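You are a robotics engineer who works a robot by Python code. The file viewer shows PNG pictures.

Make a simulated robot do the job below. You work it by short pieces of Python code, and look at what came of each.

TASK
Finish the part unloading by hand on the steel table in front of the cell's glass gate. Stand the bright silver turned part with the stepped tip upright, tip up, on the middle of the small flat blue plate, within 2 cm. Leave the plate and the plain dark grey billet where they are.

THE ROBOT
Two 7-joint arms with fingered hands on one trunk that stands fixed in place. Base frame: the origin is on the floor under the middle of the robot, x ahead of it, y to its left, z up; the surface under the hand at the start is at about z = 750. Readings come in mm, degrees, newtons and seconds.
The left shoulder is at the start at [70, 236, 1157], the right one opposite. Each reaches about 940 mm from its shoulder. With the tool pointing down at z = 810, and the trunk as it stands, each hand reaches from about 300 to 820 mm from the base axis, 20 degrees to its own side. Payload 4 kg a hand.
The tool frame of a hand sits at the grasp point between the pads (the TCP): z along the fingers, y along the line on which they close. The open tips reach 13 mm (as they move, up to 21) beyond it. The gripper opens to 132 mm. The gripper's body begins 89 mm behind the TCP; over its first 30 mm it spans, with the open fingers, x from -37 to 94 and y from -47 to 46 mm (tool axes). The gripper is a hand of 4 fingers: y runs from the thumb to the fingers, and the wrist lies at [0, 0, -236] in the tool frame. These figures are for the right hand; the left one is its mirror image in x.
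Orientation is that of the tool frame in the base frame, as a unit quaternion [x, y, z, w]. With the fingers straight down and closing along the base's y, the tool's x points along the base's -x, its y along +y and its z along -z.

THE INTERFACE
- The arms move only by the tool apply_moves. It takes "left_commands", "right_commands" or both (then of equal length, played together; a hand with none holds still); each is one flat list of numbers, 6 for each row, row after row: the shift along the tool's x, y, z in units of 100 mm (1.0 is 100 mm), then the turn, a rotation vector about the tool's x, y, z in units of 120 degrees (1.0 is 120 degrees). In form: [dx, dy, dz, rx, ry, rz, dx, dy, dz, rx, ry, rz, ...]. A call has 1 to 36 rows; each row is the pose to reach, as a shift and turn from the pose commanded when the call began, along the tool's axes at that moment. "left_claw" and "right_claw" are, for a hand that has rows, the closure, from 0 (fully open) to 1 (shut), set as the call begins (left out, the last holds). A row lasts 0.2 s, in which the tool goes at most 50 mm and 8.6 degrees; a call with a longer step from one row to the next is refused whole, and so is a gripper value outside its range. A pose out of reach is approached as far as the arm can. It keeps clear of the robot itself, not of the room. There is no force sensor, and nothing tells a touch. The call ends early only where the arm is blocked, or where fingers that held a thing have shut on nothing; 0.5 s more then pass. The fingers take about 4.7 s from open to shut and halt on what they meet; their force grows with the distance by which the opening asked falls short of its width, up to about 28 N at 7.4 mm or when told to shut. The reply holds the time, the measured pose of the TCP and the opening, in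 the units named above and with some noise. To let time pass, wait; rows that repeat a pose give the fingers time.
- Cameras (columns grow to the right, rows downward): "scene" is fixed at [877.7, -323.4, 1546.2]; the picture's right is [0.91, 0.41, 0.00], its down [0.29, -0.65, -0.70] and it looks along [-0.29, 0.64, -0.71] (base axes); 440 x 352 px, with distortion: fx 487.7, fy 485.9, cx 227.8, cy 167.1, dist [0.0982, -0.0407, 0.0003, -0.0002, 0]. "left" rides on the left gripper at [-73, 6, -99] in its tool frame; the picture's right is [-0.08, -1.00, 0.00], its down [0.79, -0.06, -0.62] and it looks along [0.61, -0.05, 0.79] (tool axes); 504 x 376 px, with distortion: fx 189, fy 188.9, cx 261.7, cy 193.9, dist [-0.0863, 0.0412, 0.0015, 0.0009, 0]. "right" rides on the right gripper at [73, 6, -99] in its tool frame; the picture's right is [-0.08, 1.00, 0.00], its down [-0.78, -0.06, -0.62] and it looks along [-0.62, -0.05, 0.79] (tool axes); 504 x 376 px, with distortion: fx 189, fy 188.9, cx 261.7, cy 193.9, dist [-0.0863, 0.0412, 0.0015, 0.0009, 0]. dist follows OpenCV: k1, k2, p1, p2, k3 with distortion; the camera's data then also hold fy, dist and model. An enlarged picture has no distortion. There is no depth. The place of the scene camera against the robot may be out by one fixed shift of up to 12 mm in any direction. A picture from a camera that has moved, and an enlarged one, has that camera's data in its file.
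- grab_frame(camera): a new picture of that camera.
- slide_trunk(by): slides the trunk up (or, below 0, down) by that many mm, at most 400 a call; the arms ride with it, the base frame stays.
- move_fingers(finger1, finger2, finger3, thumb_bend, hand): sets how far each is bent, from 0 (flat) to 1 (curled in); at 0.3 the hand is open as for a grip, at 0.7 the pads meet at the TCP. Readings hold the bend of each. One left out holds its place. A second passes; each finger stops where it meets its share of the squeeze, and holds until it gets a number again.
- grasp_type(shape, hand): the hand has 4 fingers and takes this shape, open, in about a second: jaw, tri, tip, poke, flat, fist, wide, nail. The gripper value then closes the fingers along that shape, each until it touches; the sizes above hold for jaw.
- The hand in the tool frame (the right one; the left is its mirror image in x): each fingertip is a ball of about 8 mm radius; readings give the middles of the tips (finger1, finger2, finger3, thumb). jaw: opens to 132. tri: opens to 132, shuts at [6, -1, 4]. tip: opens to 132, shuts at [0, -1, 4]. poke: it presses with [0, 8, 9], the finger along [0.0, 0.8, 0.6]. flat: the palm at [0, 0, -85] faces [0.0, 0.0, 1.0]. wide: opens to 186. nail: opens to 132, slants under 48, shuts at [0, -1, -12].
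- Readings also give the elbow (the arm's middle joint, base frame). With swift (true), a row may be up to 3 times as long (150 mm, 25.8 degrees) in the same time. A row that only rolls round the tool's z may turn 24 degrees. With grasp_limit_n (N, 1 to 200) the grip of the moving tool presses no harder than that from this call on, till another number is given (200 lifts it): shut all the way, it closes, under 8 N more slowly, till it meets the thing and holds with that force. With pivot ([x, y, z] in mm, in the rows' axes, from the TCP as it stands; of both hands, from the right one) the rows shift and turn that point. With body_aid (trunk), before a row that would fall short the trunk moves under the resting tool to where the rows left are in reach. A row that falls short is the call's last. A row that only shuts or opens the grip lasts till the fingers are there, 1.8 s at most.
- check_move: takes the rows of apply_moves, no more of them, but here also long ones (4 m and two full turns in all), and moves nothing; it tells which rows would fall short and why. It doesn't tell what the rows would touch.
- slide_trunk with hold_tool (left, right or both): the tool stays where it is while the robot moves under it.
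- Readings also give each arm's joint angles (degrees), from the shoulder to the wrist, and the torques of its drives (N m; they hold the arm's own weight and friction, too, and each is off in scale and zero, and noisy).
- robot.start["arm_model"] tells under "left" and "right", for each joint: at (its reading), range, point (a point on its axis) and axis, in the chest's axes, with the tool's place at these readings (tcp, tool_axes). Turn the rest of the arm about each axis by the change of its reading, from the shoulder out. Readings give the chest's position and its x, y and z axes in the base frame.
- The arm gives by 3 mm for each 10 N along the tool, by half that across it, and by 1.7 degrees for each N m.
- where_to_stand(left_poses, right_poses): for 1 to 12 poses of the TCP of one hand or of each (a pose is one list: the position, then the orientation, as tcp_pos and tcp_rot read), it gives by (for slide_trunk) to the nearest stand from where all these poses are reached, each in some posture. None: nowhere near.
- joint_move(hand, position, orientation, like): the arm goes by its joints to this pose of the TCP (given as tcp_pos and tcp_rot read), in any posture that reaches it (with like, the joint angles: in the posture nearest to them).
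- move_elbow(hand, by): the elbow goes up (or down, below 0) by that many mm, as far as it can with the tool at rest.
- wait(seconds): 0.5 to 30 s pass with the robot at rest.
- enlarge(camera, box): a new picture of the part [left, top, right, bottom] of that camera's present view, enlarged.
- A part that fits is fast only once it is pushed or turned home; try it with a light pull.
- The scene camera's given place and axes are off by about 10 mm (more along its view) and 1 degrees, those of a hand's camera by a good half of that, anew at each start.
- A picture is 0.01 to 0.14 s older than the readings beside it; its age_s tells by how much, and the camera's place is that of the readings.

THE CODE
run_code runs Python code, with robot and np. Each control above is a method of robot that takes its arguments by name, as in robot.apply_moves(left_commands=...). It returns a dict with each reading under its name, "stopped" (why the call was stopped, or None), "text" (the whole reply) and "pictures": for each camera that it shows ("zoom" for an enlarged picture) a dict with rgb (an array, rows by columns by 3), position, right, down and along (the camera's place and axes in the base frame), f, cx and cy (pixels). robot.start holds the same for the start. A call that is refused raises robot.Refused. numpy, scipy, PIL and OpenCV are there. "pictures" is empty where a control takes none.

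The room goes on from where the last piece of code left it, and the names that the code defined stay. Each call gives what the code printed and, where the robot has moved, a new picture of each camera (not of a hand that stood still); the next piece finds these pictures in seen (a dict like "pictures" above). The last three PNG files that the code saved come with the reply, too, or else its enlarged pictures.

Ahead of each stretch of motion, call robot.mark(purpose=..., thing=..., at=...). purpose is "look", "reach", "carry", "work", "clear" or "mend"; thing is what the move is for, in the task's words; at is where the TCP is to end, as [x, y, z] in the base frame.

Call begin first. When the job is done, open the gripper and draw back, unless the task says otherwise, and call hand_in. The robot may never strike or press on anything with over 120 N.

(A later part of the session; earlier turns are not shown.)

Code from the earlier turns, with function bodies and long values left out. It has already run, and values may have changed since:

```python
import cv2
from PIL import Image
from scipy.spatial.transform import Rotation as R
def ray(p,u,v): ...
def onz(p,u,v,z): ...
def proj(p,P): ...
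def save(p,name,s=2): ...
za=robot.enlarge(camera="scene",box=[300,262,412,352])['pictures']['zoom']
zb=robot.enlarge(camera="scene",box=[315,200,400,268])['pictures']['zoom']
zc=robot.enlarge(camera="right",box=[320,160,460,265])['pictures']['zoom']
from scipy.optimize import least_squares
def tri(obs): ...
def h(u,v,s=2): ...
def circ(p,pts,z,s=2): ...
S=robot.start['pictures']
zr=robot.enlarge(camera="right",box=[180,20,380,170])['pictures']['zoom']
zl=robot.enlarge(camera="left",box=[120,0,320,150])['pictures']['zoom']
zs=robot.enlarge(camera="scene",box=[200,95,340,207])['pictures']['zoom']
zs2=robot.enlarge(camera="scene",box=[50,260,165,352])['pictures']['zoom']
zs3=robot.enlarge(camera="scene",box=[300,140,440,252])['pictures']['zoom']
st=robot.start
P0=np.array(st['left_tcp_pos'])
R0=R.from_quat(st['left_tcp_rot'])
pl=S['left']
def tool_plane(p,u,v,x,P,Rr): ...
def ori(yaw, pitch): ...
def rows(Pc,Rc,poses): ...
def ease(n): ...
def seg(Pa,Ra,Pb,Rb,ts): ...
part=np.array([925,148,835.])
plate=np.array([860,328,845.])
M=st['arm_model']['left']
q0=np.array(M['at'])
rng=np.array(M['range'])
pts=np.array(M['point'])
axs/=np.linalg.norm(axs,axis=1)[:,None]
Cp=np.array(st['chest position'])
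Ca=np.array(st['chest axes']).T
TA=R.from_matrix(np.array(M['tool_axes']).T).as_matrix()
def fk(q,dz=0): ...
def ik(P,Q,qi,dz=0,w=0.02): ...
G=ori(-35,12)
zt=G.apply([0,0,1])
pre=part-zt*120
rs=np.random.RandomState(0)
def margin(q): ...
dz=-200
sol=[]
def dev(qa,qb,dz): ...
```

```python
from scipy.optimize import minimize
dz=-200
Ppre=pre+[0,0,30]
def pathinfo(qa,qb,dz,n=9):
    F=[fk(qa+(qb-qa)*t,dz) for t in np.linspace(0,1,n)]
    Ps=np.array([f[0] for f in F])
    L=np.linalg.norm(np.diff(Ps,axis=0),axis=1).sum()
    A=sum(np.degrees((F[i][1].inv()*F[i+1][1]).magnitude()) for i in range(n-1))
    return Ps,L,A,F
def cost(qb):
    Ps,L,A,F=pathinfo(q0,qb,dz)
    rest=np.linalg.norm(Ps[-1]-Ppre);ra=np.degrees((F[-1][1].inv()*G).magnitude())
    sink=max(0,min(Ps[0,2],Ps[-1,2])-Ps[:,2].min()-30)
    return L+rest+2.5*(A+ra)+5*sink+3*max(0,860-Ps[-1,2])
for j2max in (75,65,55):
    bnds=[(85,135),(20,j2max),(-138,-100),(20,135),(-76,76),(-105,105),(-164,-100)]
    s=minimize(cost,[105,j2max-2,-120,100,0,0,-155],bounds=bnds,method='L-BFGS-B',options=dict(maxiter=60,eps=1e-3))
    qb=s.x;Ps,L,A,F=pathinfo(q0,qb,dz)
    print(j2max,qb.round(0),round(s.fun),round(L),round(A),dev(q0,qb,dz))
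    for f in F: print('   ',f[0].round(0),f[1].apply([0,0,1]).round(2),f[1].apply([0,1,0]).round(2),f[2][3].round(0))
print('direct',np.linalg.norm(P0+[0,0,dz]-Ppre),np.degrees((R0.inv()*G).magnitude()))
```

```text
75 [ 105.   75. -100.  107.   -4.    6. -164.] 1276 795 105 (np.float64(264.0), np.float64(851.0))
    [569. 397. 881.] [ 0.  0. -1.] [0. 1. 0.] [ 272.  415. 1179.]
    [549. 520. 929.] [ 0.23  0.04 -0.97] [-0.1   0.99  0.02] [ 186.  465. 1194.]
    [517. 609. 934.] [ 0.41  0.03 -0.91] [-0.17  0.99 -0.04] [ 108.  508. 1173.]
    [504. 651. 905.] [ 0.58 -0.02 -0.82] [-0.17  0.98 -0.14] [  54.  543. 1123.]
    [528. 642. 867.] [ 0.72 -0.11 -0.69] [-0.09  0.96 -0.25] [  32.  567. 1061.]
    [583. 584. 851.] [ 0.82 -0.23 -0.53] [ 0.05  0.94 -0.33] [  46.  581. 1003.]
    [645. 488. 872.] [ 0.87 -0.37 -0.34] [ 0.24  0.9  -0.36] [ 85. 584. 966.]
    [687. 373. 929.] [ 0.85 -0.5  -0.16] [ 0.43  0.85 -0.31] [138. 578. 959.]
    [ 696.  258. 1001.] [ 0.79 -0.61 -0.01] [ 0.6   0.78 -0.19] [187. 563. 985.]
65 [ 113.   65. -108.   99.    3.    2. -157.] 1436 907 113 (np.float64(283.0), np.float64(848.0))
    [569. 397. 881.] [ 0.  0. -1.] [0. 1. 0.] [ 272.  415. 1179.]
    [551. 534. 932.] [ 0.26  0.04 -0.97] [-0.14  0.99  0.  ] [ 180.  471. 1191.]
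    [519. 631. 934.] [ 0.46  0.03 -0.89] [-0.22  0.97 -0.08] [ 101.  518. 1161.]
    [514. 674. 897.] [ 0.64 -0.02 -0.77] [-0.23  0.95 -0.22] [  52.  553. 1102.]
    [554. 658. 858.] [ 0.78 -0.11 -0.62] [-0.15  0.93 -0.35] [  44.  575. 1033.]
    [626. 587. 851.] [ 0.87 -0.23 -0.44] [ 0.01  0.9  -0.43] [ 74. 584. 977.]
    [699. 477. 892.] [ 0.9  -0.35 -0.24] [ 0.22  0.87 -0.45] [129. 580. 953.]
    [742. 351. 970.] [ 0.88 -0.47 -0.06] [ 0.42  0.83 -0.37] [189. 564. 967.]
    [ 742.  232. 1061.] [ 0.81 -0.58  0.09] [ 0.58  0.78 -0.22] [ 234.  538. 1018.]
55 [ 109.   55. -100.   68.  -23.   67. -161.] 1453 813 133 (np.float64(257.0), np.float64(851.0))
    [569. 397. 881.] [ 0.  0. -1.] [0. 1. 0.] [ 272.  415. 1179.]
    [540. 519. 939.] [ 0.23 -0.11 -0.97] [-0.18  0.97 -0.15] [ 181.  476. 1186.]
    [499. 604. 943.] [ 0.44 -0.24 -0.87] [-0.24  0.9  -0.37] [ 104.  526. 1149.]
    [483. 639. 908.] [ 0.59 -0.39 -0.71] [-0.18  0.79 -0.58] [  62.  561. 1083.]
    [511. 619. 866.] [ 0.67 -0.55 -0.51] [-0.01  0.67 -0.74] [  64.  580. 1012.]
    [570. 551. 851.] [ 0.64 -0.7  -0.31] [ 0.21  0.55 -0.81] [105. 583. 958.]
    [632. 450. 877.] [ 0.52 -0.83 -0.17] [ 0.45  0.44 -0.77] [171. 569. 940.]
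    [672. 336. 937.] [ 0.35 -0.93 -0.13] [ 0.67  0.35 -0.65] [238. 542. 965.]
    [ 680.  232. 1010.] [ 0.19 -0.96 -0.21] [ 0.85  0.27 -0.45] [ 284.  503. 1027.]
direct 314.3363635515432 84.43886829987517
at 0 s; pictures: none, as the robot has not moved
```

```python
up=np.array([0,0,200.])
def tail(G,pre):
    return [(pre+up+[0,0,30],G),(part+up,G),(part+up+[0,0,40],G),(plate+up+[0,0,30],ori(-15,12)),(plate+up,ori(-15,12))]
for via,yaw,pitch in [([620,350,1070],-35,12),([573,397,1078],-35,12),([573,397,1020],-35,12),([573,397,960],-35,12),([620,350,960],-35,12),([540,400,1050],-35,12),([573,397,1030],-45,5),([573,397,900],-35,12),([650,330,900],-35,12)]:
    poses=[(np.array(via,float),ori(yaw,pitch))]+tail(G,pre)
    r=robot.check_move(left_commands=rows(P0,R0,poses))
    print(via,yaw,pitch,r['text'].split('\n')[0])
print(r.keys())
```

```text
[620, 350, 1070] -35 12 left hand would fall short: row 3, 4, 5 (row 3: joint 1, 2 at its end (1 is at the shoulder); short by 84.0 mm and 0.0 degrees; another posture of the arm reaches the last pose; with body_aid the robot looks for a place from which the rows are in reach)
[573, 397, 1078] -35 12 left hand would fall short: row 1, 2, 3, 4, 5 (row 1: joint 7 at its end (1 is at the shoulder); short by 0.0 mm and 25.0 degrees; another posture of the arm reaches the last pose; with body_aid the robot looks for a place from which the rows are in reach)
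[573, 397, 1020] -35 12 left hand would fall short: row 1, 2, 3, 4, 5 (row 1: joint 7 at its end (1 is at the shoulder); short by 20.0 mm and 29.0 degrees; another posture of the arm reaches the last pose; with body_aid the robot looks for a place from which the rows are in reach)
[573, 397, 960] -35 12 left hand would fall short: row 1, 2, 3, 4, 5 (row 1: joint 7 at its end (1 is at the shoulder); short by 44.0 mm and 31.0 degrees; another posture of the arm reaches the last pose; with body_aid the robot looks for a place from which the rows are in reach)
[620, 350, 960] -35 12 left hand would fall short: row 3, 4, 5 (row 3: joint 1, 2 at its end (1 is at the shoulder); short by 84.0 mm and 0.0 degrees; another posture of the arm reaches the last pose; with body_aid the robot looks for a place from which the rows are in reach)
[540, 400, 1050] -35 12 left hand would fall short: row 1, 2, 3, 4, 5 (row 1: joint 7 at its end (1 is at the shoulder); short by 14.0 mm and 27.0 degrees; another posture of the arm reaches the last pose; with body_aid the robot looks for a place from which the rows are in reach)
[573, 397, 1030] -45 5 left hand would fall short: row 1, 3, 4, 5 (row 1: joint 7 at its end (1 is at the shoulder); short by 20.0 mm and 39.0 degrees; another posture of the arm reaches the last pose; with body_aid the robot looks for a place from which the rows are in reach)
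[573, 397, 900] -35 12 left hand would fall short: row 1, 2, 3, 4, 5 (row 1: joint 7 at its end (1 is at the shoulder); short by 71.0 mm and 34.0 degrees; another posture of the arm reaches the last pose; with body_aid the robot looks for a place from which the rows are in reach)
[650, 330, 900] -35 12 left hand would fall short: row 3, 4, 5 (row 3: joint 1, 2 at its end (1 is at the shoulder); short by 84.0 mm and 0.0 degrees; another posture of the arm reaches the last pose; with body_aid the robot looks for a place from which the rows are in reach)
dict_keys(['stopped', 'text', 'left hand would fall short', 'left fingertips at the last pose, as now bent (base frame)', 'pictures'])
at 0 s; pictures: scene
```

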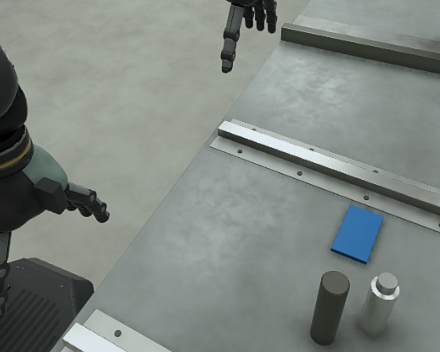

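```python
import time
Pst=fk(q0,dz)[0]
def cost2(x):
    qa,qb=x[:7],x[7:]
    Ps,L,A,F=pathinfo(qa,qb,dz,7)
    d=np.linalg.norm(Ps[0]-Pst)+np.linalg.norm(Ps[-1]-Ppre)
    ra=np.degrees((F[-1][1].inv()*G).magnitude()+(F[0][1].inv()*R0).magnitude())
    sink=max(0,min(Ps[0,2],Ps[-1,2])-Ps[:,2].min()-25)
    return L+d+2.5*(A+ra)+5*sink+3*max(0,860-Ps[:,2].min())
for j2a,j2b in ((100,80),(108,80),(100,70)):
    t=time.time()
    bnds=[(-60,0),(j2a,140),(10,90),(20,135),(-76,76),(-105,105),(-164,-100)]+[(85,135),(20,j2b),(-138,-90),(20,135),(-76,76),(-105,105),(-164,-100)]
    s=minimize(cost2,[-55,j2a+1,55,105,-10,0,-155,120,j2b-1,-122,100,0,0,-155],bounds=bnds,method='L-BFGS-B',options=dict(maxiter=80,eps=1e-3))
    qa,qb=s.x[:7],s.x[7:];Ps,L,A,F=pathinfo(qa,qb,dz)
    print(qa.round(0),qb.round(0),round(s.fun),round(L),round(A),dev(qa,qb,dz),time.time()-t)
    for f in F: print('   ',f[0].round(0),f[1].apply([0,0,1]).round(2),f[1].apply([0,1,0]).round(2),f[2][3].round(0))
```

```text
[   0.  100.   18.  115.  -56.   10. -153.] [ 120.   80. -115.  114.  -23.   -2. -164.] 581 161 31 (np.float64(26.0), np.float64(866.0)) 3.9127209186553955
    [569. 397. 881.] [ 0.67 -0.27 -0.69] [ 0.23  0.96 -0.16] [ 100.  576. 1028.]
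    [576. 409. 877.] [ 0.71 -0.29 -0.64] [ 0.21  0.96 -0.19] [  88.  580. 1011.]
    [585. 409. 871.] [ 0.74 -0.31 -0.59] [ 0.22  0.95 -0.23] [ 85. 583. 993.]
    [598. 399. 867.] [ 0.77 -0.35 -0.54] [ 0.24  0.94 -0.26] [ 90. 584. 976.]
    [613. 380. 866.] [ 0.79 -0.38 -0.49] [ 0.28  0.92 -0.27] [101. 583. 965.]
    [628. 356. 868.] [ 0.8  -0.41 -0.44] [ 0.32  0.91 -0.27] [116. 582. 960.]
    [641. 333. 874.] [ 0.8  -0.44 -0.41] [ 0.37  0.9  -0.24] [131. 579. 963.]
    [653. 314. 881.] [ 0.81 -0.45 -0.38] [ 0.4  0.9 -0.2] [145. 576. 973.]
    [663. 305. 891.] [ 0.82 -0.44 -0.36] [ 0.42  0.9  -0.13] [153. 573. 990.]
[   0.  108.   14.  116.  -51.   11. -148.] [ 113.   80. -109.  113.  -20.   -1. -164.] 629 206 39 (np.float64(38.0), np.float64(866.0)) 3.7209041118621826
    [569. 397. 881.] [ 0.65 -0.22 -0.73] [ 0.19  0.97 -0.12] [ 100.  564. 1073.]
    [572. 422. 879.] [ 0.71 -0.23 -0.67] [ 0.16  0.97 -0.17] [  79.  572. 1050.]
    [579. 431. 874.] [ 0.75 -0.26 -0.61] [ 0.16  0.96 -0.22] [  69.  578. 1023.]
    [591. 425. 869.] [ 0.79 -0.3  -0.54] [ 0.18  0.95 -0.27] [ 70. 582. 997.]
    [606. 407. 866.] [ 0.81 -0.35 -0.48] [ 0.22  0.93 -0.3 ] [ 81. 584. 977.]
    [624. 379. 868.] [ 0.82 -0.39 -0.42] [ 0.28  0.91 -0.31] [ 98. 583. 963.]
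    [641. 348. 874.] [ 0.82 -0.43 -0.37] [ 0.34  0.9  -0.29] [119. 581. 960.]
    [656. 319. 884.] [ 0.82 -0.46 -0.34] [ 0.4   0.89 -0.24] [140. 577. 967.]
    [668. 298. 898.] [ 0.82 -0.47 -0.31] [ 0.44  0.88 -0.17] [156. 573. 984.]
[ -12.  100.   33.  113.  -60.   11. -151.] [ 120.   70. -122.  109.   -9.   -5. -164.] 623 248 45 (np.float64(42.0), np.float64(859.0)) 1.6007983684539795
    [569. 397. 881.] [ 0.64 -0.27 -0.72] [ 0.2   0.96 -0.18] [ 112.  575. 1028.]
    [581. 414. 874.] [ 0.7  -0.29 -0.65] [ 0.18  0.96 -0.24] [  97.  580. 1005.]
    [598. 412. 866.] [ 0.75 -0.33 -0.57] [ 0.19  0.94 -0.29] [ 95. 583. 980.]
    [620. 394. 860.] [ 0.78 -0.38 -0.5 ] [ 0.23  0.91 -0.34] [105. 583. 959.]
    [643. 362. 860.] [ 0.8  -0.42 -0.42] [ 0.28  0.89 -0.36] [125. 580. 945.]
    [665. 323. 866.] [ 0.81 -0.47 -0.36] [ 0.35  0.87 -0.34] [151. 575. 944.]
    [683. 287. 876.] [ 0.81 -0.49 -0.31] [ 0.41  0.86 -0.3 ] [176. 568. 956.]
    [697. 263. 890.] [ 0.82 -0.5  -0.28] [ 0.45  0.86 -0.21] [195. 561. 981.]
    [708. 260. 908.] [ 0.84 -0.48 -0.25] [ 0.47  0.88 -0.1 ] [ 203.  553. 1016.]
at 0 s; pictures: none, as the robot has not moved
```

```python
G=ori(-42,10);zt=G.apply([0,0,1]);Pg=part-8*zt;Ppre=Pg-115*zt+[0,0,10]
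for d in (-170,-200,-230):
    q=np.array([100,25,-125,47,10,14,-155.])
    for n,(P,Q) in dict(pre=(Ppre,G),grasp=(Pg,G),lift=(Pg+[-10,20,35],G),place=(plate-8*ori(-15,10).apply([0,0,1]),ori(-15,10)),place2=(plate-8*ori(-28,10).apply([0,0,1]),ori(-28,10)),back=(plate-130*ori(-15,10).apply([0,0,1])+[0,0,30],ori(-15,10))).items():
        q,e=ik(P,Q,q,d);print(d,n,q.round(0),round(e,1),fk(q,d)[2][3].round(0),fk(q,d)[2][4].round(0))
Pst=fk(q0,0)[0]
def cost3(x):
    qa,qb=x[:7],x[7:]
    Ps,L,A,F=pathinfo(qa,qb,0,7)
    d1=np.linalg.norm(Ps[0]-Pst)
    d=d1+np.linalg.norm(Ps[-1]-Ppre)
    ra=np.degrees((F[-1][1].inv()*G).magnitude()+(F[0][1].inv()*R0).magnitude())
    sink=max(0,min(Ps[0,2],Ps[-1,2])-Ps[:,2].min()-20)
    return L+d+2.5*(A+ra)+5*sink+2*max(0,90-d1)
for j2a,j2b in ((102,75),(108,72)):
    bnds=[(-58,-25),(j2a,140),(10,90),(20,135),(-76,76),(-105,105),(-162,-100)]+[(85,135),(20,j2b),(-136,-90),(20,135),(-76,76),(-105,105),(-162,-100)]
    s=minimize(cost3,[-45,j2a+1,55,105,-30,0,-155,120,j2b-1,-122,100,0,0,-155],bounds=bnds,method='L-BFGS-B',options=dict(maxiter=100,eps=1e-3))
    qa,qb=s.x[:7],s.x[7:];Ps,L,A,F=pathinfo(qa,qb,0)
    print(qa.round(0),qb.round(0),round(s.fun),round(L),round(A),dev(qa,qb,0))
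    for f in F: print('   ',f[0].round(0),f[1].apply([0,0,1]).round(2),f[1].apply([0,1,0]).round(2),f[2][3].round(0))
```

```text
-170 pre [ 101.   44. -129.   68.   22.   19. -164.] 0.0 [ 334.  461. 1021.] [590. 417. 913.]
-170 grasp [  87.   23. -118.   34.   20.   27. -160.] 0.0 [400. 344. 955.] [671. 331. 878.]
-170 lift [  92.   28. -120.   43.   18.   26. -160.] 0.0 [390. 375. 986.] [661. 353. 913.]
-170 place [ 100.   51. -125.   78.   12.  -10. -166.] 0.0 [ 307.  491. 1013.] [558. 422. 904.]
-170 place2 [  98.   50. -125.   67.   18.   12. -166.] 0.0 [ 312.  486. 1003.] [573. 463. 897.]
-170 back [ 121.   71. -136.  105.    6.  -14. -172.] 0.0 [ 194.  558. 1037.] [444. 459. 954.]
-200 pre [ 105.   45. -129.   70.   19.   19. -163.] 0.0 [ 329.  464. 1007.] [590. 416. 913.]
-200 grasp [  91.   24. -119.   38.   18.   26. -159.] 0.0 [399. 352. 947.] [671. 333. 878.]
-200 lift [  96.   29. -121.   45.   17.   26. -159.] 0.0 [388. 379. 975.] [662. 353. 913.]
-200 place [ 105.   52. -126.   79.    9.  -10. -165.] 0.0 [ 302.  493. 1000.] [558. 422. 904.]
-200 place2 [ 102.   51. -126.   69.   15.   12. -165.] 0.0 [308. 489. 990.] [573. 463. 897.]
-200 back [ 119.   74. -126.  105.   -1.  -13. -172.] 0.0 [ 186.  562. 1001.] [444. 458. 954.]
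-230 pre [ 108.   45. -129.   70.   16.   20. -162.] 0.0 [324. 466. 991.] [590. 415. 912.]
-230 grasp [  94.   25. -120.   40.   17.   26. -158.] 0.0 [397. 357. 936.] [671. 333. 877.]
-230 lift [  99.   29. -121.   46.   15.   26. -158.] 0.0 [385. 381. 962.] [661. 353. 912.]
-230 place [ 109.   52. -127.   80.    6.   -9. -163.] 0.0 [298. 494. 986.] [557. 421. 904.]
-230 place2 [ 106.   51. -126.   70.   12.   12. -164.] 0.0 [303. 491. 975.] [573. 463. 896.]
-230 back [ 122.   74. -124.  105.   -7.  -12. -170.] 0.0 [183. 562. 977.] [443. 457. 955.]
[ -30.  102.   43.  118.  -58.   12. -149.] [ 109.   75. -130.  110.    0.    1. -162.] 761 200 42 (np.float64(52.0), np.float64(950.0))
    [ 545.  335. 1020.] [ 0.5  -0.34 -0.79] [ 0.28  0.93 -0.22] [ 136.  571. 1228.]
    [ 556.  361. 1011.] [ 0.57 -0.36 -0.74] [ 0.24  0.93 -0.27] [ 112.  577. 1214.]
    [568. 373. 997.] [ 0.63 -0.39 -0.67] [ 0.22  0.92 -0.34] [  99.  582. 1193.]
    [583. 368. 982.] [ 0.68 -0.44 -0.59] [ 0.22  0.89 -0.4 ] [  97.  583. 1169.]
    [600. 348. 969.] [ 0.71 -0.48 -0.52] [ 0.25  0.86 -0.45] [ 107.  582. 1149.]
    [617. 321. 959.] [ 0.72 -0.52 -0.46] [ 0.3   0.83 -0.47] [ 126.  579. 1138.]
    [633. 294. 953.] [ 0.73 -0.55 -0.41] [ 0.35  0.81 -0.46] [ 148.  575. 1138.]
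    [646. 278. 950.] [ 0.74 -0.55 -0.38] [ 0.4   0.82 -0.42] [ 169.  570. 1151.]
    [657. 282. 951.] [ 0.76 -0.53 -0.37] [ 0.42  0.84 -0.34] [ 184.  565. 1175.]
[ -25.  108.   37.  122.  -59.    6. -135.] [  98.   72. -124.  107.    9.   -4. -162.] 797 245 52 (np.float64(70.0), np.float64(930.0))
    [ 543.  342. 1014.] [ 0.51 -0.2  -0.83] [ 0.1   0.98 -0.17] [ 146.  560. 1261.]
    [ 556.  376. 1005.] [ 0.59 -0.24 -0.77] [ 0.05  0.97 -0.26] [ 115.  571. 1242.]
    [569. 394. 991.] [ 0.66 -0.28 -0.7 ] [ 0.03  0.94 -0.35] [  96.  579. 1214.]
    [586. 394. 972.] [ 0.72 -0.34 -0.61] [ 0.05  0.9  -0.44] [  92.  583. 1182.]
    [607. 376. 955.] [ 0.76 -0.39 -0.52] [ 0.1   0.86 -0.5 ] [ 101.  583. 1154.]
    [628. 347. 942.] [ 0.78 -0.43 -0.45] [ 0.16  0.83 -0.53] [ 122.  580. 1135.]
    [648. 315. 933.] [ 0.8  -0.47 -0.38] [ 0.23  0.82 -0.52] [ 150.  574. 1128.]
    [665. 290. 930.] [ 0.81 -0.49 -0.34] [ 0.31  0.83 -0.46] [ 179.  566. 1136.]
    [680. 283. 933.] [ 0.82 -0.48 -0.31] [ 0.37  0.86 -0.36] [ 203.  558. 1158.]
at 0 s; pictures: none, as the robot has not moved
```

```python
def show(r):
    print('stopped',r['stopped'],'t',r['clock'])
    for k in ('left_tcp_pos','left_tcp_rot','left_opening','left_bend','left_fingertips','left_joint angles','left_joint torques','left_elbow','right_tcp_pos','chest position'):
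        if k in r: print(' ',k,r[k])
def pose(r): return np.array(r['left_tcp_pos']),R.from_quat(r['left_tcp_rot'])
Ra=R0*R.from_rotvec((R0.inv()*G).as_rotvec()*0.55)
Pa=np.array([603,368,880.])
ts=[.08,.22,.38,.54,.70,.85,.96,1]
chk=robot.check_move(left_commands=rows(P0,R0,seg(P0,R0,Pa+up,Ra,ts)))
print(chk['text'])
if 'row' not in str(chk.get('left hand would fall short')):
    robot.mark(purpose="reach",thing="bright silver turned part",at=[float(x) for x in Pg.round(0)])
    r=robot.slide_trunk(by=-200);show(r)
    Pc,Rc=pose(r)
    r=robot.apply_moves(left_commands=rows(Pc,Rc,seg(Pc,Rc,Pa,Ra,ts)),left_claw=0.5);show(r)
    view1=r['pictures']
```

```text
every row is in reach
left fingertips at the last pose, as now bent (base frame): [[650.0, 429.0, 1083.0], [634.0, 433.0, 1068.0], [618.0, 438.0, 1052.0], [575.0, 297.0, 1088.0]]
stopped None t 3.0
  left_tcp_pos [573.6, 398.4, 878.1]
  left_tcp_rot [0.0, 1.0, -0.001, -0.001]
  left_opening 131.5
  left_bend [0.3, 0.3, 0.3, 0.3]
  left_fingertips [[-23.4, 74.2, 5.2], [-0.4, 74.3, 4.7], [22.9, 73.8, 4.6], [0.7, -76.4, 4.3]]
  left_joint angles [-37.5, 146.4, 33.3, 76.1, -81.7, 44.9, -155.9]
  left_joint torques [21.42, 8.98, 4.83, -5.23, -0.09, 0.3, -0.1]
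  left_elbow [272.7, 410.9, 1176.8]
  right_tcp_pos [547.7, -110.9, 877.7]
  chest position [1.8, 0.6, 958.0]
stopped None t 5.6
  left_tcp_pos [601.9, 365.5, 878.9]
  left_tcp_rot [0.164, 0.91, -0.136, 0.355]
  left_opening 65.0
  left_bend [0.5, 0.5, 0.5, 0.5]
  left_fingertips [[-22.8, 41.2, 5.0], [-0.2, 40.6, 4.1], [23.2, 40.5, 4.5], [-0.3, -41.4, 4.0]]
  left_joint angles [-22.0, 106.8, 35.9, 108.4, -50.2, 17.0, -159.8]
  left_joint torques [14.33, 20.22, 7.23, -1.89, 0.81, 0.2, -0.1]
  left_elbow [138.1, 561.9, 1057.6]
  right_tcp_pos [548.0, -110.9, 877.2]
  chest position [1.5, 1.1, 957.5]
at 6 s; pictures: scene, right, left
```

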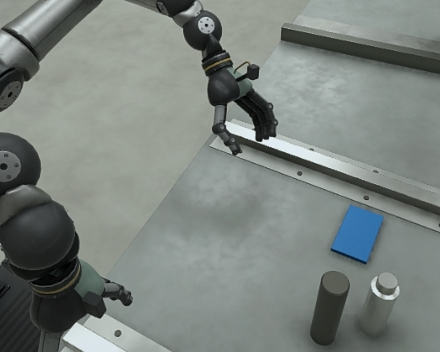

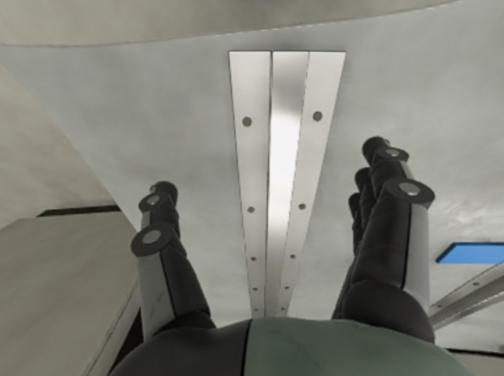

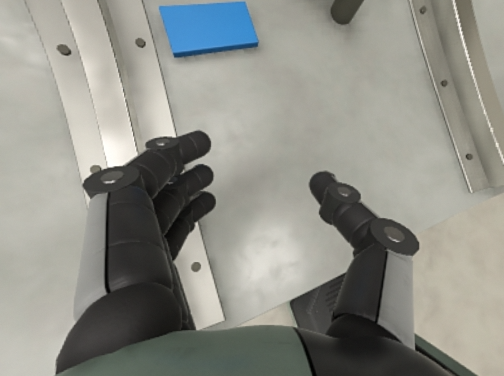

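```python
r1=r
l1a=robot.enlarge(camera="left",box=[120,0,380,150])['pictures']['zoom']
l1b=robot.enlarge(camera="left",box=[60,100,460,376])['pictures']['zoom']
r1a=robot.enlarge(camera="right",box=[180,30,504,320])['pictures']['zoom']
save(l1a,'l1a.png');save(l1b,'l1b.png');save(r1a,'r1a.png')
```

```text
at 6 s; pictures: l1a.png, l1b.png, r1a.png
```

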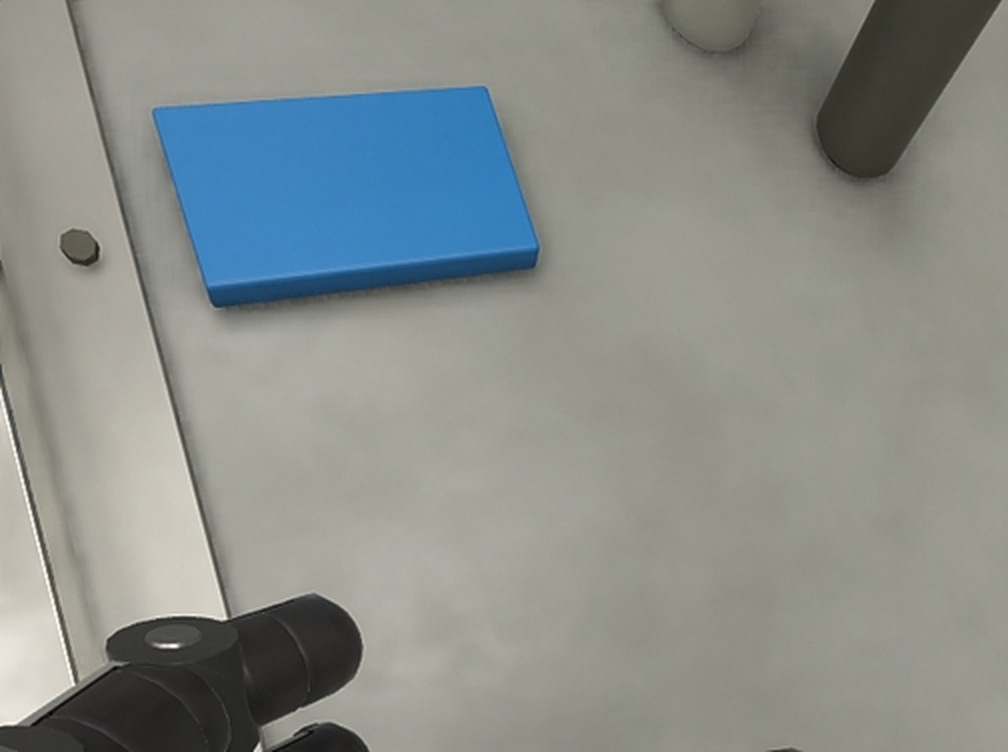

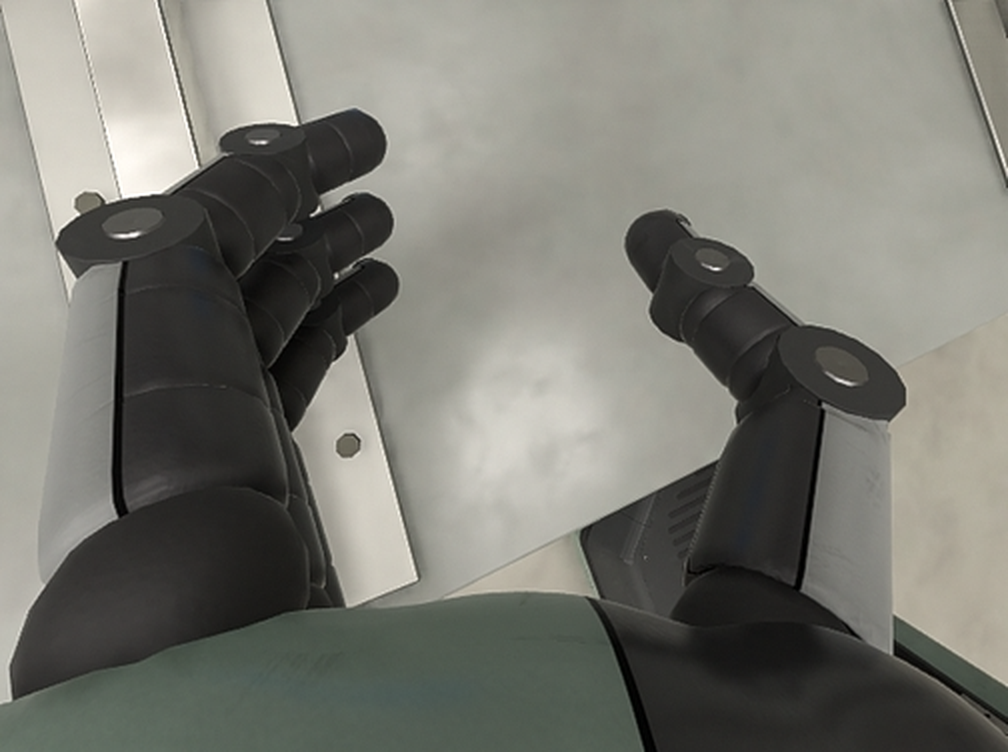

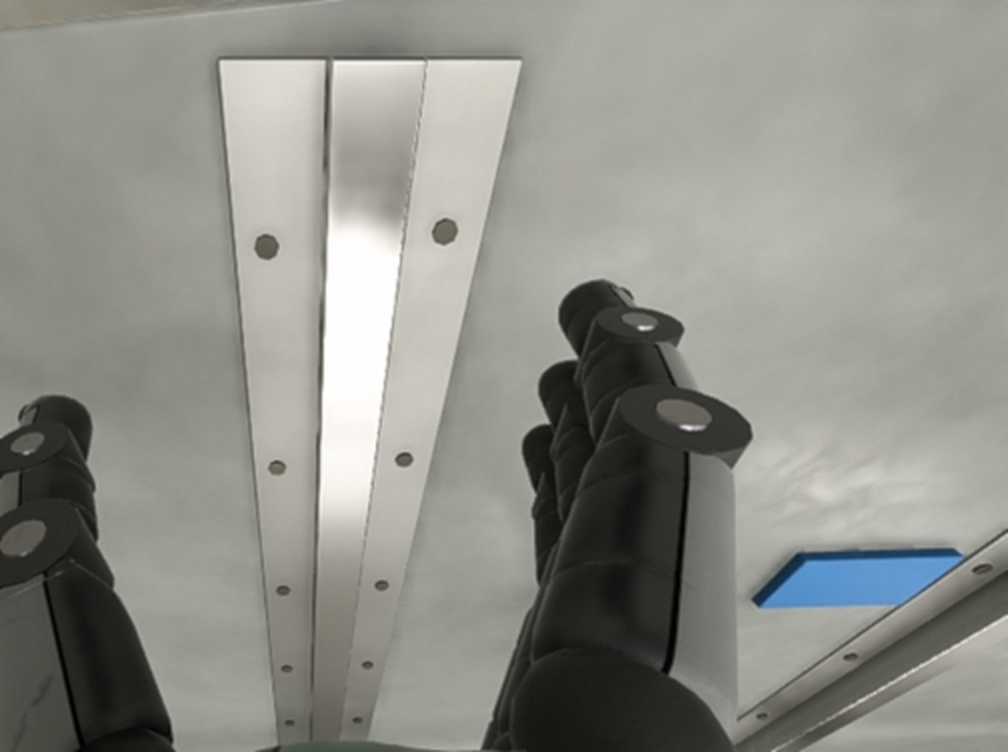

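```python
views={'zl':(zl,'left',0),'l1a':(l1a,'left',1),'l1b':(l1b,'left',1),'zr':(zr,'right',2),'zc':(zc,'right',2),'r1a':(r1a,'right',3),
       'zs':(zs,'scene',None),'zs2':(zs2,'scene',None),'zs3':(zs3,'scene',None),'zb':(zb,'scene',None),'za':(za,'scene',None)}
obs={'Lb1':dict(zl=(582,547),zs=(253,351),l1b=(348,445)),'Lb2':dict(zl=(612,72),zs=(626,488)),
'Lb3':dict(zc=(922,230),zs3=(422,360),l1a=(78,245),r1a=(982,569)),'Lb4':dict(zs3=(877,528),r1a=(851,657)),
'Lc1':dict(zl=(606,710),zs=(62,319),l1b=(418,581)),'Lc2':dict(zl=(361,676),zs=(209,146)),
'Lt1':dict(zl=(511,718),zs=(117,206)),'Lt2':dict(zl=(438,709),zs=(157,159)),'Lb2f':dict(zl=(359,45),zs=(699,343),l1b=(89,203)),
'Rc1':dict(zr=(635,160),zs2=(355,371),r1a=(521,59)),'Rc2':dict(zr=(325,160),r1a=(219,59)),
'Rb1':dict(zr=(568,352),zs2=(518,557),r1a=(445,231)),'Rb1n':dict(zr=(370,371),r1a=(266,246)),
'Rb2':dict(zr=(539,667),r1a=(404,460)),'Rb2n':dict(zr=(378,679),r1a=(277,467)),
'A':dict(zb=(371,50),zc=(872,193),l1a=(208,289),r1a=(965,556)),'B':dict(zb=(709,168),l1a=(152,108)),
'C':dict(zb=(533,636),l1a=(487,86),r1a=(757,607)),'D':dict(zb=(172,494),l1a=(540,247),r1a=(804,560))}
P1,R1=pose(r1)
known=[('l1b',uv,P1+R1.apply(t)) for uv,t in zip([(352,143),(366,219),(375,283),(656,241)],r1['left_fingertips'])]
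cams=['scene','left','right']
def corr(p,c6,v6=None):
    Rm=np.array([p['right'],p['down'],p['along']]).T
    c=c6 if v6 is None else c6+v6
    Rn=Rm@R.from_rotvec(np.radians(c[3:])).as_matrix()
    q=dict(p);q['position']=np.array(p['position'])+Rm@c[:3];q['right'],q['down'],q['along']=Rn.T
    return q
def bundle():
    names=list(obs);nv=1+max(v[2] for v in views.values() if v[2] is not None)
    X0=np.array([tri([(views[v][0],*h(*uv)) for v,uv in obs[n].items()])[0] for n in names])
    def unpack(x):
        C=x[:18].reshape(3,6);V=x[18:18+6*nv].reshape(nv,6);X=x[18+6*nv:].reshape(-1,3)
        return C,V,X,{k:corr(p,C[cams.index(c)],None if i is None else V[i]) for k,(p,c,i) in views.items()}
    def f(x):
        C,V,X,W=unpack(x);res=[]
        for n,P in zip(names,X):
            for v,uv in obs[n].items():
                res+=list((proj(W[v],P)-h(*uv))/W[v]['f']/(0.0008 if views[v][1]=='scene' else 0.002))
        for v,uv,P in known:
            w=corr(views[v][0],C[1]);res+=list((proj(w,P)-h(*uv))/w['f']/0.008)
        res+=list(C[0]/[9,9,12,.7,.7,.7])+list((C[1:]/[4,4,5,.4,.4,.4]).ravel())+list((V/[.5,.5,.5,.12,.12,.12]).ravel())
        for grp in ([n for n in names if n[1:2]=='b'],['A','B','C','D'],[n for n in names if n[1:2]=='c']):
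            zz=np.array([X[names.index(n),2] for n in grp]);res+=list((zz-zz.mean())/0.5)
        return np.array(res)
    s=least_squares(f,np.r_[np.zeros(18+6*nv),X0.ravel()],loss='soft_l1')
    C,V,X,W=unpack(s.x)
    print('rms',np.sqrt(np.mean(s.fun**2)).round(2),'max',np.abs(s.fun).max().round(1));print(C.round(2))
    return C,dict(zip(names,X)),W
C,X,W=bundle()
for n in X: print(n,X[n].round(1))
plate_top=np.mean([X[k] for k in 'ABCD'],0);print('plate',plate_top)
zt0=X['Lc1'][2]-3
bb=[(84,560),(92,598),(125,632),(165,650),(205,652),(245,637),(268,612)];pb=[(459,490),(468,527),(500,560),(545,578),(585,579),(620,565),(644,540)]
bt=[(184,150),(200,100),(265,75),(340,95),(388,170),(370,225),(300,252),(225,222)];pt=[(615,135),(630,95),(675,81),(730,97),(763,155),(745,195),(700,207),(645,187)];ps=[(559,180),(572,230),(625,277),(690,294),(745,281),(776,225),(580,130)]
print(zt0,circ(W['za'],bb,zt0),circ(W['za'],pb,zt0))
print(circ(W['l1a'],[(817,128),(823,150),(840,168),(862,178),(882,175),(895,163)],zt0),circ(W['l1a'],[(664,10),(675,32),(695,46),(718,52),(740,46),(753,30)],zt0))
print('plate bottom D',tri([(W['zb'],*h(166,524)),(W['l1a'],*h(537,267))]))
for n,uv,x in [('th j1',(841,366),-11),('th j1 outer',(906,395),-11),('th j2',(712,260),-10),('th j2 outer',(753,268),-10),('th tip',(656,241),0),('f j1',(133,223),-34),('f j2',(262,136),-33),('f tip',(352,143),-23)]:
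    print(n,tool_plane(W['l1b'],*h(*uv),x,P1,R1))
```

```text
rms 0.35 max 2.0
[[ -1.46   3.87  12.08   0.49  -0.59   0.15]
 [ -1.13   3.72  -1.95   0.12   0.15   0.22]
 [  0.1    0.09 -10.23  -0.36   0.23   0.35]]
Lb1 [542.9 450.4 757.2]
Lb2 [693.1 438.8 757.2]
Lb3 [843.8 427.5 757. ]
Lb4 [993.6 415.8 757.1]
Lc1 [466.8 441.  753.4]
Lc2 [475.8 558.7 753.4]
Lt1 [470.7 483.  778.3]
Lt2 [471.8 517.2 776.2]
Lb2f [693.4 522.5 757.2]
Rc1 [475.9 -19.6 753.5]
Rc2 [ 466.4 -136.7  753.4]
Rb1 [537.1 -43.5 757.2]
Rb1n [ 537.2 -127.3  757.1]
Rb2 [680.  -55.  757.2]
Rb2n [ 679.4 -138.8  757.2]
A [818.3 391.6 760. ]
B [887.4 388.7 759.8]
C [881.7 265.5 759.8]
D [813.6 268.3 759.8]
plate [850.25160411 328.54411482 759.82480034]
750.4373237090526 (array([847.4,  99.7,  20.8]), np.float64(0.5)) (array([916.7, 148.7,  20.6]), np.float64(0.6))
(array([848.9,  99.1,  20.2]), np.float64(0.3)) (array([917.9, 148.8,  21.6]), np.float64(0.7))
plate bottom D (array([813.44562559, 268.18861084, 751.39601652]), [0.0, 0.0])
th j1 [-11.  -58.  -49.6]
th j1 outer [-11.  -66.1 -55.4]
th j2 [-10.  -46.1 -17.9]
th j2 outer [-10.  -55.  -20.1]
th tip [  0.  -41.1   3.7]
f j1 [-34.   54.  -51.4]
f j2 [-33.   51.1 -18.4]
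f tip [-23.   41.3   3.8]
at 6 s; pictures: none, as the robot has not moved
```

```python
part=np.array([917.3,148.7,835.]);billet=np.array([848.2,99.4,835.])
G=ori(-45,10);zt=G.apply([0,0,1]);Pg=part-2*zt;Ppre=Pg-100*zt
qa=np.array(r1['left_joint angles']);print(fk(qa,dz)[0],P1)
def cost4(qb):
    Ps,L,A,F=pathinfo(qa,qb,dz,7)
    d=np.linalg.norm(Ps[-1]-Ppre)
    ra=np.degrees((F[-1][1].inv()*G).magnitude())
    sink=max(0,min(Ps[0,2],Ps[-1,2])-Ps[:,2].min()-25)
    return L+d+2.5*(A+ra)+5*sink
res={}
for j2b in (78,72,66):
    bnds=[(95,135),(20,j2b),(-138,-90),(20,135),(-76,76),(-105,105),(-163,-100)]
    s=minimize(cost4,[120,j2b-1,-122,100,0,0,-155],bounds=bnds,method='L-BFGS-B',options=dict(maxiter=100,eps=1e-3))
    qb=s.x;Ps,L,A,F=pathinfo(qa,qb,dz);res[j2b]=qb
    print(qb.round(0),round(s.fun),round(L),round(A),dev(qa,qb,dz))
    for f in F: print('   ',f[0].round(0),f[1].apply([0,0,1]).round(2),f[1].apply([0,1,0]).round(2),f[2][3].round(0))
    q=qb
    for P,Q in seg(F[-1][0],F[-1][1],Ppre,G,[.33,.66,1])+[(Pg,G)]:
        q,e=ik(P,Q,q,dz);print('      ',q.round(0),round(e,1))
```

```text
[598.84623531 365.49378267 883.88312223] [601.9 365.5 878.9]
[  95.   78.  -94.  108.  -15.    5. -163.] 568 237 39 (np.float64(66.0), np.float64(863.0))
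    [599. 365. 884.] [ 0.6  -0.36 -0.71] [ 0.4   0.91 -0.13] [ 138.  563. 1058.]
    [600. 403. 885.] [ 0.67 -0.35 -0.65] [ 0.33  0.93 -0.15] [ 111.  572. 1043.]
    [603. 425. 880.] [ 0.73 -0.35 -0.59] [ 0.29  0.94 -0.2 ] [  94.  578. 1021.]
    [611. 429. 872.] [ 0.77 -0.37 -0.52] [ 0.28  0.93 -0.25] [ 87. 582. 997.]
    [623. 417. 866.] [ 0.79 -0.41 -0.45] [ 0.3   0.91 -0.3 ] [ 92. 584. 974.]
    [640. 391. 863.] [ 0.81 -0.45 -0.39] [ 0.33  0.88 -0.33] [107. 583. 957.]
    [656. 357. 865.] [ 0.81 -0.49 -0.33] [ 0.38  0.86 -0.34] [128. 580. 948.]
    [671. 320. 872.] [ 0.8  -0.53 -0.29] [ 0.44  0.84 -0.33] [151. 575. 951.]
    [683. 287. 883.] [ 0.79 -0.56 -0.26] [ 0.49  0.82 -0.29] [173. 569. 965.]
       [  92.   68.  -96.   96.  -10.   10. -170.] 0.0
       [  97.   57. -108.   82.    1.   17. -172.] 0.0
       [  95.   44. -112.   63.   10.   26. -172.] 0.0
       [  87.   24. -107.   35.    9.   33. -170.] 0.0
[ 115.   72. -125.  105.   -2.    5. -163.] 586 271 46 (np.float64(72.0), np.float64(839.0))
    [599. 365. 884.] [ 0.6  -0.36 -0.71] [ 0.4   0.91 -0.13] [ 138.  563. 1058.]
    [601. 409. 880.] [ 0.68 -0.35 -0.64] [ 0.32  0.93 -0.17] [ 107.  573. 1039.]
    [607. 430. 868.] [ 0.74 -0.37 -0.56] [ 0.28  0.93 -0.24] [  91.  580. 1010.]
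    [620. 427. 853.] [ 0.78 -0.4  -0.48] [ 0.28  0.91 -0.31] [ 90. 583. 981.]
    [638. 402. 843.] [ 0.8  -0.45 -0.4 ] [ 0.32  0.88 -0.36] [104. 583. 957.]
    [659. 362. 839.] [ 0.8  -0.5  -0.33] [ 0.37  0.84 -0.39] [128. 579. 945.]
    [676. 320. 842.] [ 0.79 -0.55 -0.28] [ 0.43  0.82 -0.37] [156. 574. 947.]
    [690. 286. 851.] [ 0.78 -0.57 -0.26] [ 0.49  0.81 -0.32] [181. 566. 966.]
    [700. 272. 864.] [ 0.78 -0.57 -0.25] [ 0.52  0.82 -0.23] [197. 558. 998.]
       [ 110.   63. -124.   94.    5.   10. -165.] 0.0
       [ 104.   54. -122.   81.   11.   17. -167.] 0.0
       [  98.   43. -119.   63.   15.   26. -167.] 0.0
       [  88.   24. -112.   35.   14.   33. -166.] 0.0
[ 115.   66. -128.  102.   -0.    6. -163.] 609 309 51 (np.float64(78.0), np.float64(819.0))
    [599. 365. 884.] [ 0.6  -0.36 -0.71] [ 0.4   0.91 -0.13] [ 138.  563. 1058.]
    [602. 412. 876.] [ 0.68 -0.36 -0.63] [ 0.31  0.93 -0.19] [ 107.  574. 1034.]
    [610. 432. 858.] [ 0.74 -0.38 -0.55] [ 0.27  0.92 -0.27] [  93.  581. 1001.]
    [625. 423. 839.] [ 0.78 -0.42 -0.47] [ 0.28  0.9  -0.35] [ 97. 583. 968.]
    [647. 390. 824.] [ 0.79 -0.48 -0.39] [ 0.32  0.86 -0.4 ] [117. 581. 944.]
    [670. 341. 819.] [ 0.78 -0.54 -0.33] [ 0.39  0.82 -0.42] [148. 575. 934.]
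    [689. 293. 821.] [ 0.76 -0.58 -0.29] [ 0.46  0.8  -0.39] [182. 566. 942.]
    [704. 258. 830.] [ 0.75 -0.6  -0.29] [ 0.52  0.79 -0.31] [211. 555. 969.]
    [716. 251. 844.] [ 0.75 -0.59 -0.3 ] [ 0.55  0.81 -0.19] [ 226.  543. 1011.]
       [ 110.   59. -126.   91.    6.   11. -165.] 0.0
       [ 105.   51. -124.   79.   12.   17. -166.] 0.0
       [  98.   43. -121.   63.   17.   25. -166.] 0.0
       [  88.   23. -113.   34.   15.   32. -164.] 0.0
at 6 s; pictures: none, as the robot has not moved
```

```python
qb=np.array([110,73,-117,104,-3,5,-164.])
Ps,L,A,F=pathinfo(qa,qb,dz);print(Ps.round(0),dev(qa,qb,dz),F[-1][1].apply([0,0,1]).round(2),F[-1][1].apply([0,1,0]).round(2))
if Ps[:,2].min()>845:
    Pb=Ps[-1]+[3,0,-5]
    try:
        r=robot.joint_move(hand="left",position=[float(x) for x in Pb],orientation=[float(x) for x in F[-1][1].as_quat()],like=[float(x) for x in qb]);show(r);r2=r
    except robot.Refused as e: print('refused',e)
```

```text
[[599. 365. 884.]
 [603. 409. 883.]
 [609. 432. 874.]
 [622. 433. 862.]
 [641. 414. 853.]
 [662. 379. 850.]
 [682. 339. 855.]
 [698. 304. 866.]
 [710. 284. 881.]] (np.float64(75.0), np.float64(850.0)) [ 0.81 -0.55 -0.21] [ 0.51  0.83 -0.22]
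stopped None t 10.9
  left_tcp_pos [712.9, 284.1, 875.7]
  left_tcp_rot [0.142, 0.765, -0.254, 0.575]
  left_opening 65.1
  left_bend [0.5, 0.5, 0.5, 0.5]
  left_fingertips [[-22.8, 41.2, 5.0], [-0.2, 40.6, 4.1], [23.2, 40.5, 4.5], [0.7, -41.9, 3.3]]
  left_joint angles [104.4, 73.6, -110.1, 104.0, -4.9, 4.9, -165.4]
  left_joint torques [17.18, -5.09, 7.83, 1.26, 1.39, 0.33, -0.14]
  left_elbow [193.7, 557.8, 978.7]
  right_tcp_pos [548.1, -110.9, 877.2]
  chest position [4.1, 2.4, 956.5]
at 11 s; pictures: scene, left
```

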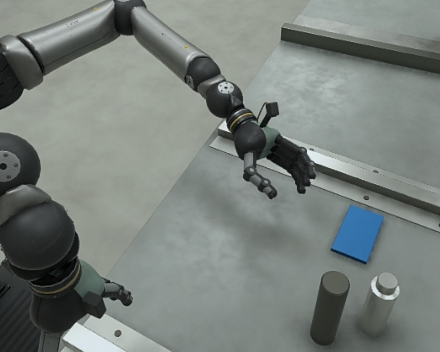

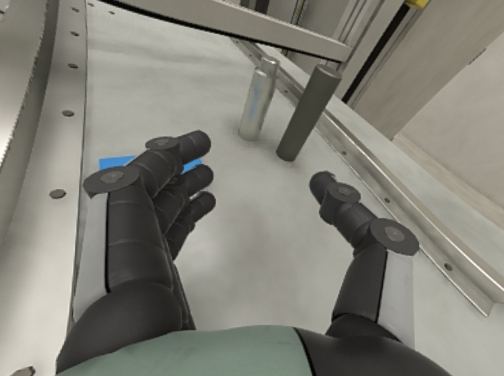

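```python
l2=robot.enlarge(camera="left",box=[205,45,365,170])['pictures']['zoom']
def ring(c,rad,z,n=40):
    a=np.linspace(0,2*np.pi,n);return [np.array([c[0]+rad*np.cos(t),c[1]+rad*np.sin(t),z]) for t in a]
def overlay(p,w,curves,name,s=2):
    im=np.array(Image.fromarray(p['rgb']).resize((p['rgb'].shape[1]*s,p['rgb'].shape[0]*s),Image.LANCZOS))
    for cv in curves:
        for P in cv:
            u=(proj(w,P)+.5)*s-.5
            cv2.circle(im,(int(round(u[0])),int(round(u[1]))),1,(255,0,0),-1)
    Image.fromarray(im).save(name)
for z in (865,870,875,890,895,910,915): print(z,circ(W['za'],bt,z)[0],circ(W['za'],pt,z)[0],circ(W['za'],ps,z)[0])
def model(): return [ring(part,20.7,750.5),ring(part,20.7,870),ring(part,14.2,890),ring(billet,20.7,750.5),ring(billet,20.7,908)]
overlay(l2,corr(l2,C[1]),model(),'l2.png')
Pc,Rc=pose(r2)
Gp=ori(-25,10);Pp=np.array([850.3,328.5,Pg[2]+9.5])-2*Gp.apply([0,0,1])*[1,1,0]
poses=[(Ppre,G),(Pg,G),(Pg+[-3,12,30],G),(Pp+[0,0,25],Gp),(Pp,Gp),(Pp-110*Gp.apply([0,0,1])+[0,0,20],Gp)]
print(robot.check_move(left_commands=rows(Pc,Rc,poses))['text'])
```

```text
865 [845.7 129.3  20.3] [918.  166.6  14.7] [916.7 151.9  21.1]
870 [845.9 126.   20.1] [917.7 163.   14.6] [916.4 148.4  20.9]
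875 [846.1 122.6  20. ] [917.3 159.4  14.5] [916.1 144.9  20.8]
890 [846.7 112.6  19.5] [916.4 148.5  14.1] [915.1 134.3  20.3]
895 [847.  109.2  19.4] [916.  144.9  14. ] [914.8 130.8  20.1]
910 [847.6  99.2  18.9] [915.  134.   13.7] [913.9 120.3  19.7]
915 [847.8  95.9  18.8] [914.7 130.4  13.6] [913.6 116.7  19.5]
every row is in reach
left fingertips at the last pose, as now bent (base frame): [[776.0, 408.0, 906.0], [772.0, 410.0, 883.0], [769.0, 412.0, 861.0], [736.0, 336.0, 884.0]]
at 11 s; pictures: scene, l2.png
```

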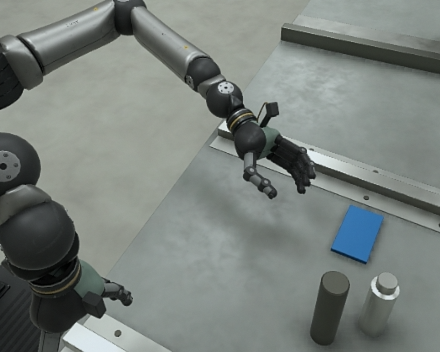

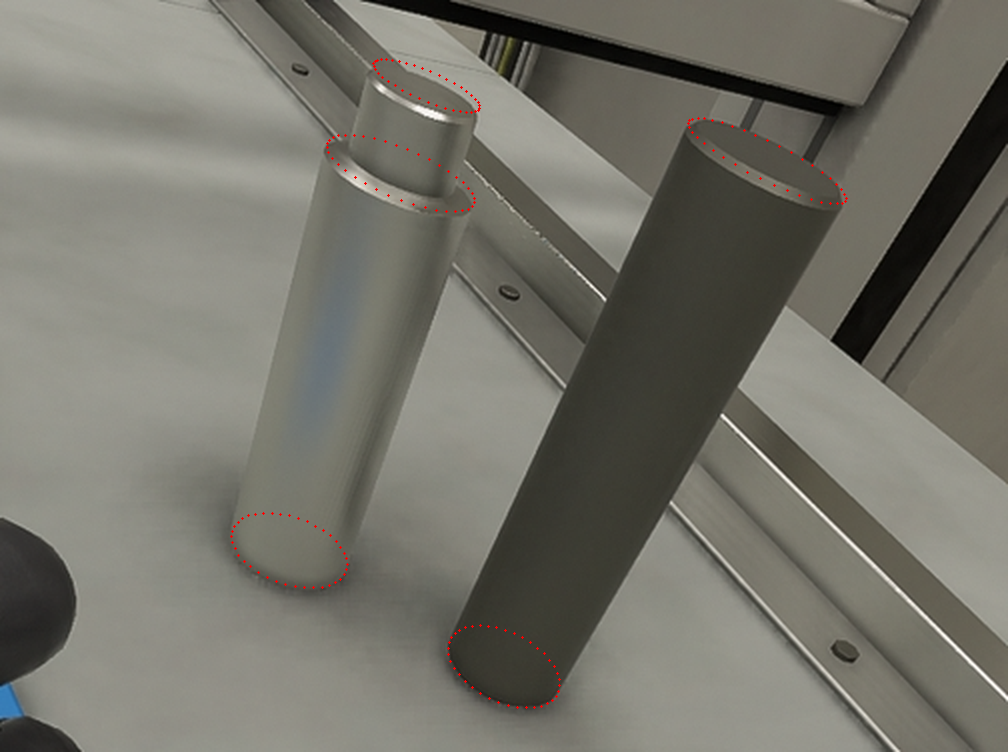

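```python
Pc,Rc=Pb.copy(),F[-1][1]
print(Pc,pose(r2)[0],np.degrees((Rc.inv()*pose(r2)[1]).magnitude()))
part=np.array([916.8,148.9,835.]);Pg=part-2*zt;Ppre=Pg-85*zt
ctrl=Ppre-55*zt
poses=[]
for t in [.07,.2,.36,.54,.75,1]:
    P=(1-t)**2*Pc+2*t*(1-t)*ctrl+t*t*Ppre
    poses.append((P,Rc*R.from_rotvec((Rc.inv()*G).as_rotvec()*min(1,t*1.15))))
poses+=[(Pg-d*zt,G) for d in (62,42,26,13,4,0)]
r=robot.apply_moves(left_commands=rows(Pc,Rc,poses),left_claw=0.55);show(r);r3=r
Pc,Rc=Pg.copy(),G
P3,R3=pose(r3)
print('err',P3-Pg,(G.inv()*R3).as_rotvec(degrees=True))
print('part in tool',R3.inv().apply(part-P3),'billet',R3.inv().apply(billet-P3))
l3=robot.enlarge(camera="left",box=[110,50,440,330])['pictures']['zoom']
overlay(l3,corr(l3,C[1]),model(),'l3.png')
s3=robot.enlarge(camera="scene",box=[280,224,440,352])['pictures']['zoom']
overlay(s3,corr(s3,C[0]),model(),'s3.png')
```

```text
[713.30664016 283.8212591  875.90064218] [712.9 284.1 875.7] 0.10816045230096022
stopped None t 14.4
  left_tcp_pos [915.7, 149.1, 834.6]
  left_tcp_rot [0.291, 0.709, -0.248, 0.593]
  left_opening 59.3
  left_bend [0.52, 0.52, 0.52, 0.52]
  left_fingertips [[-22.9, 38.0, 4.7], [-0.6, 38.8, 5.2], [23.5, 38.3, 5.3], [-0.1, -39.5, 4.1]]
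  left_joint angles [90.8, 24.3, -118.2, 37.5, 18.5, 30.1, -159.8]
  left_joint torques [33.92, 0.27, 4.7, -2.82, 1.16, 0.09, -0.15]
  left_elbow [400.4, 356.5, 943.9]
  right_tcp_pos [548.7, -111.1, 877.0]
  chest position [4.7, 1.5, 953.5]
err [ 0.29272848 -1.19272848 -0.74729636] [ 0.01011377  0.02744631 -0.37841583]
part in tool [-0.55813906  0.63287247  0.83543595] billet [  2.34497384 -82.86145305 -12.4491243 ]
at 14 s; pictures: scene, left, l3.png, s3.png
```

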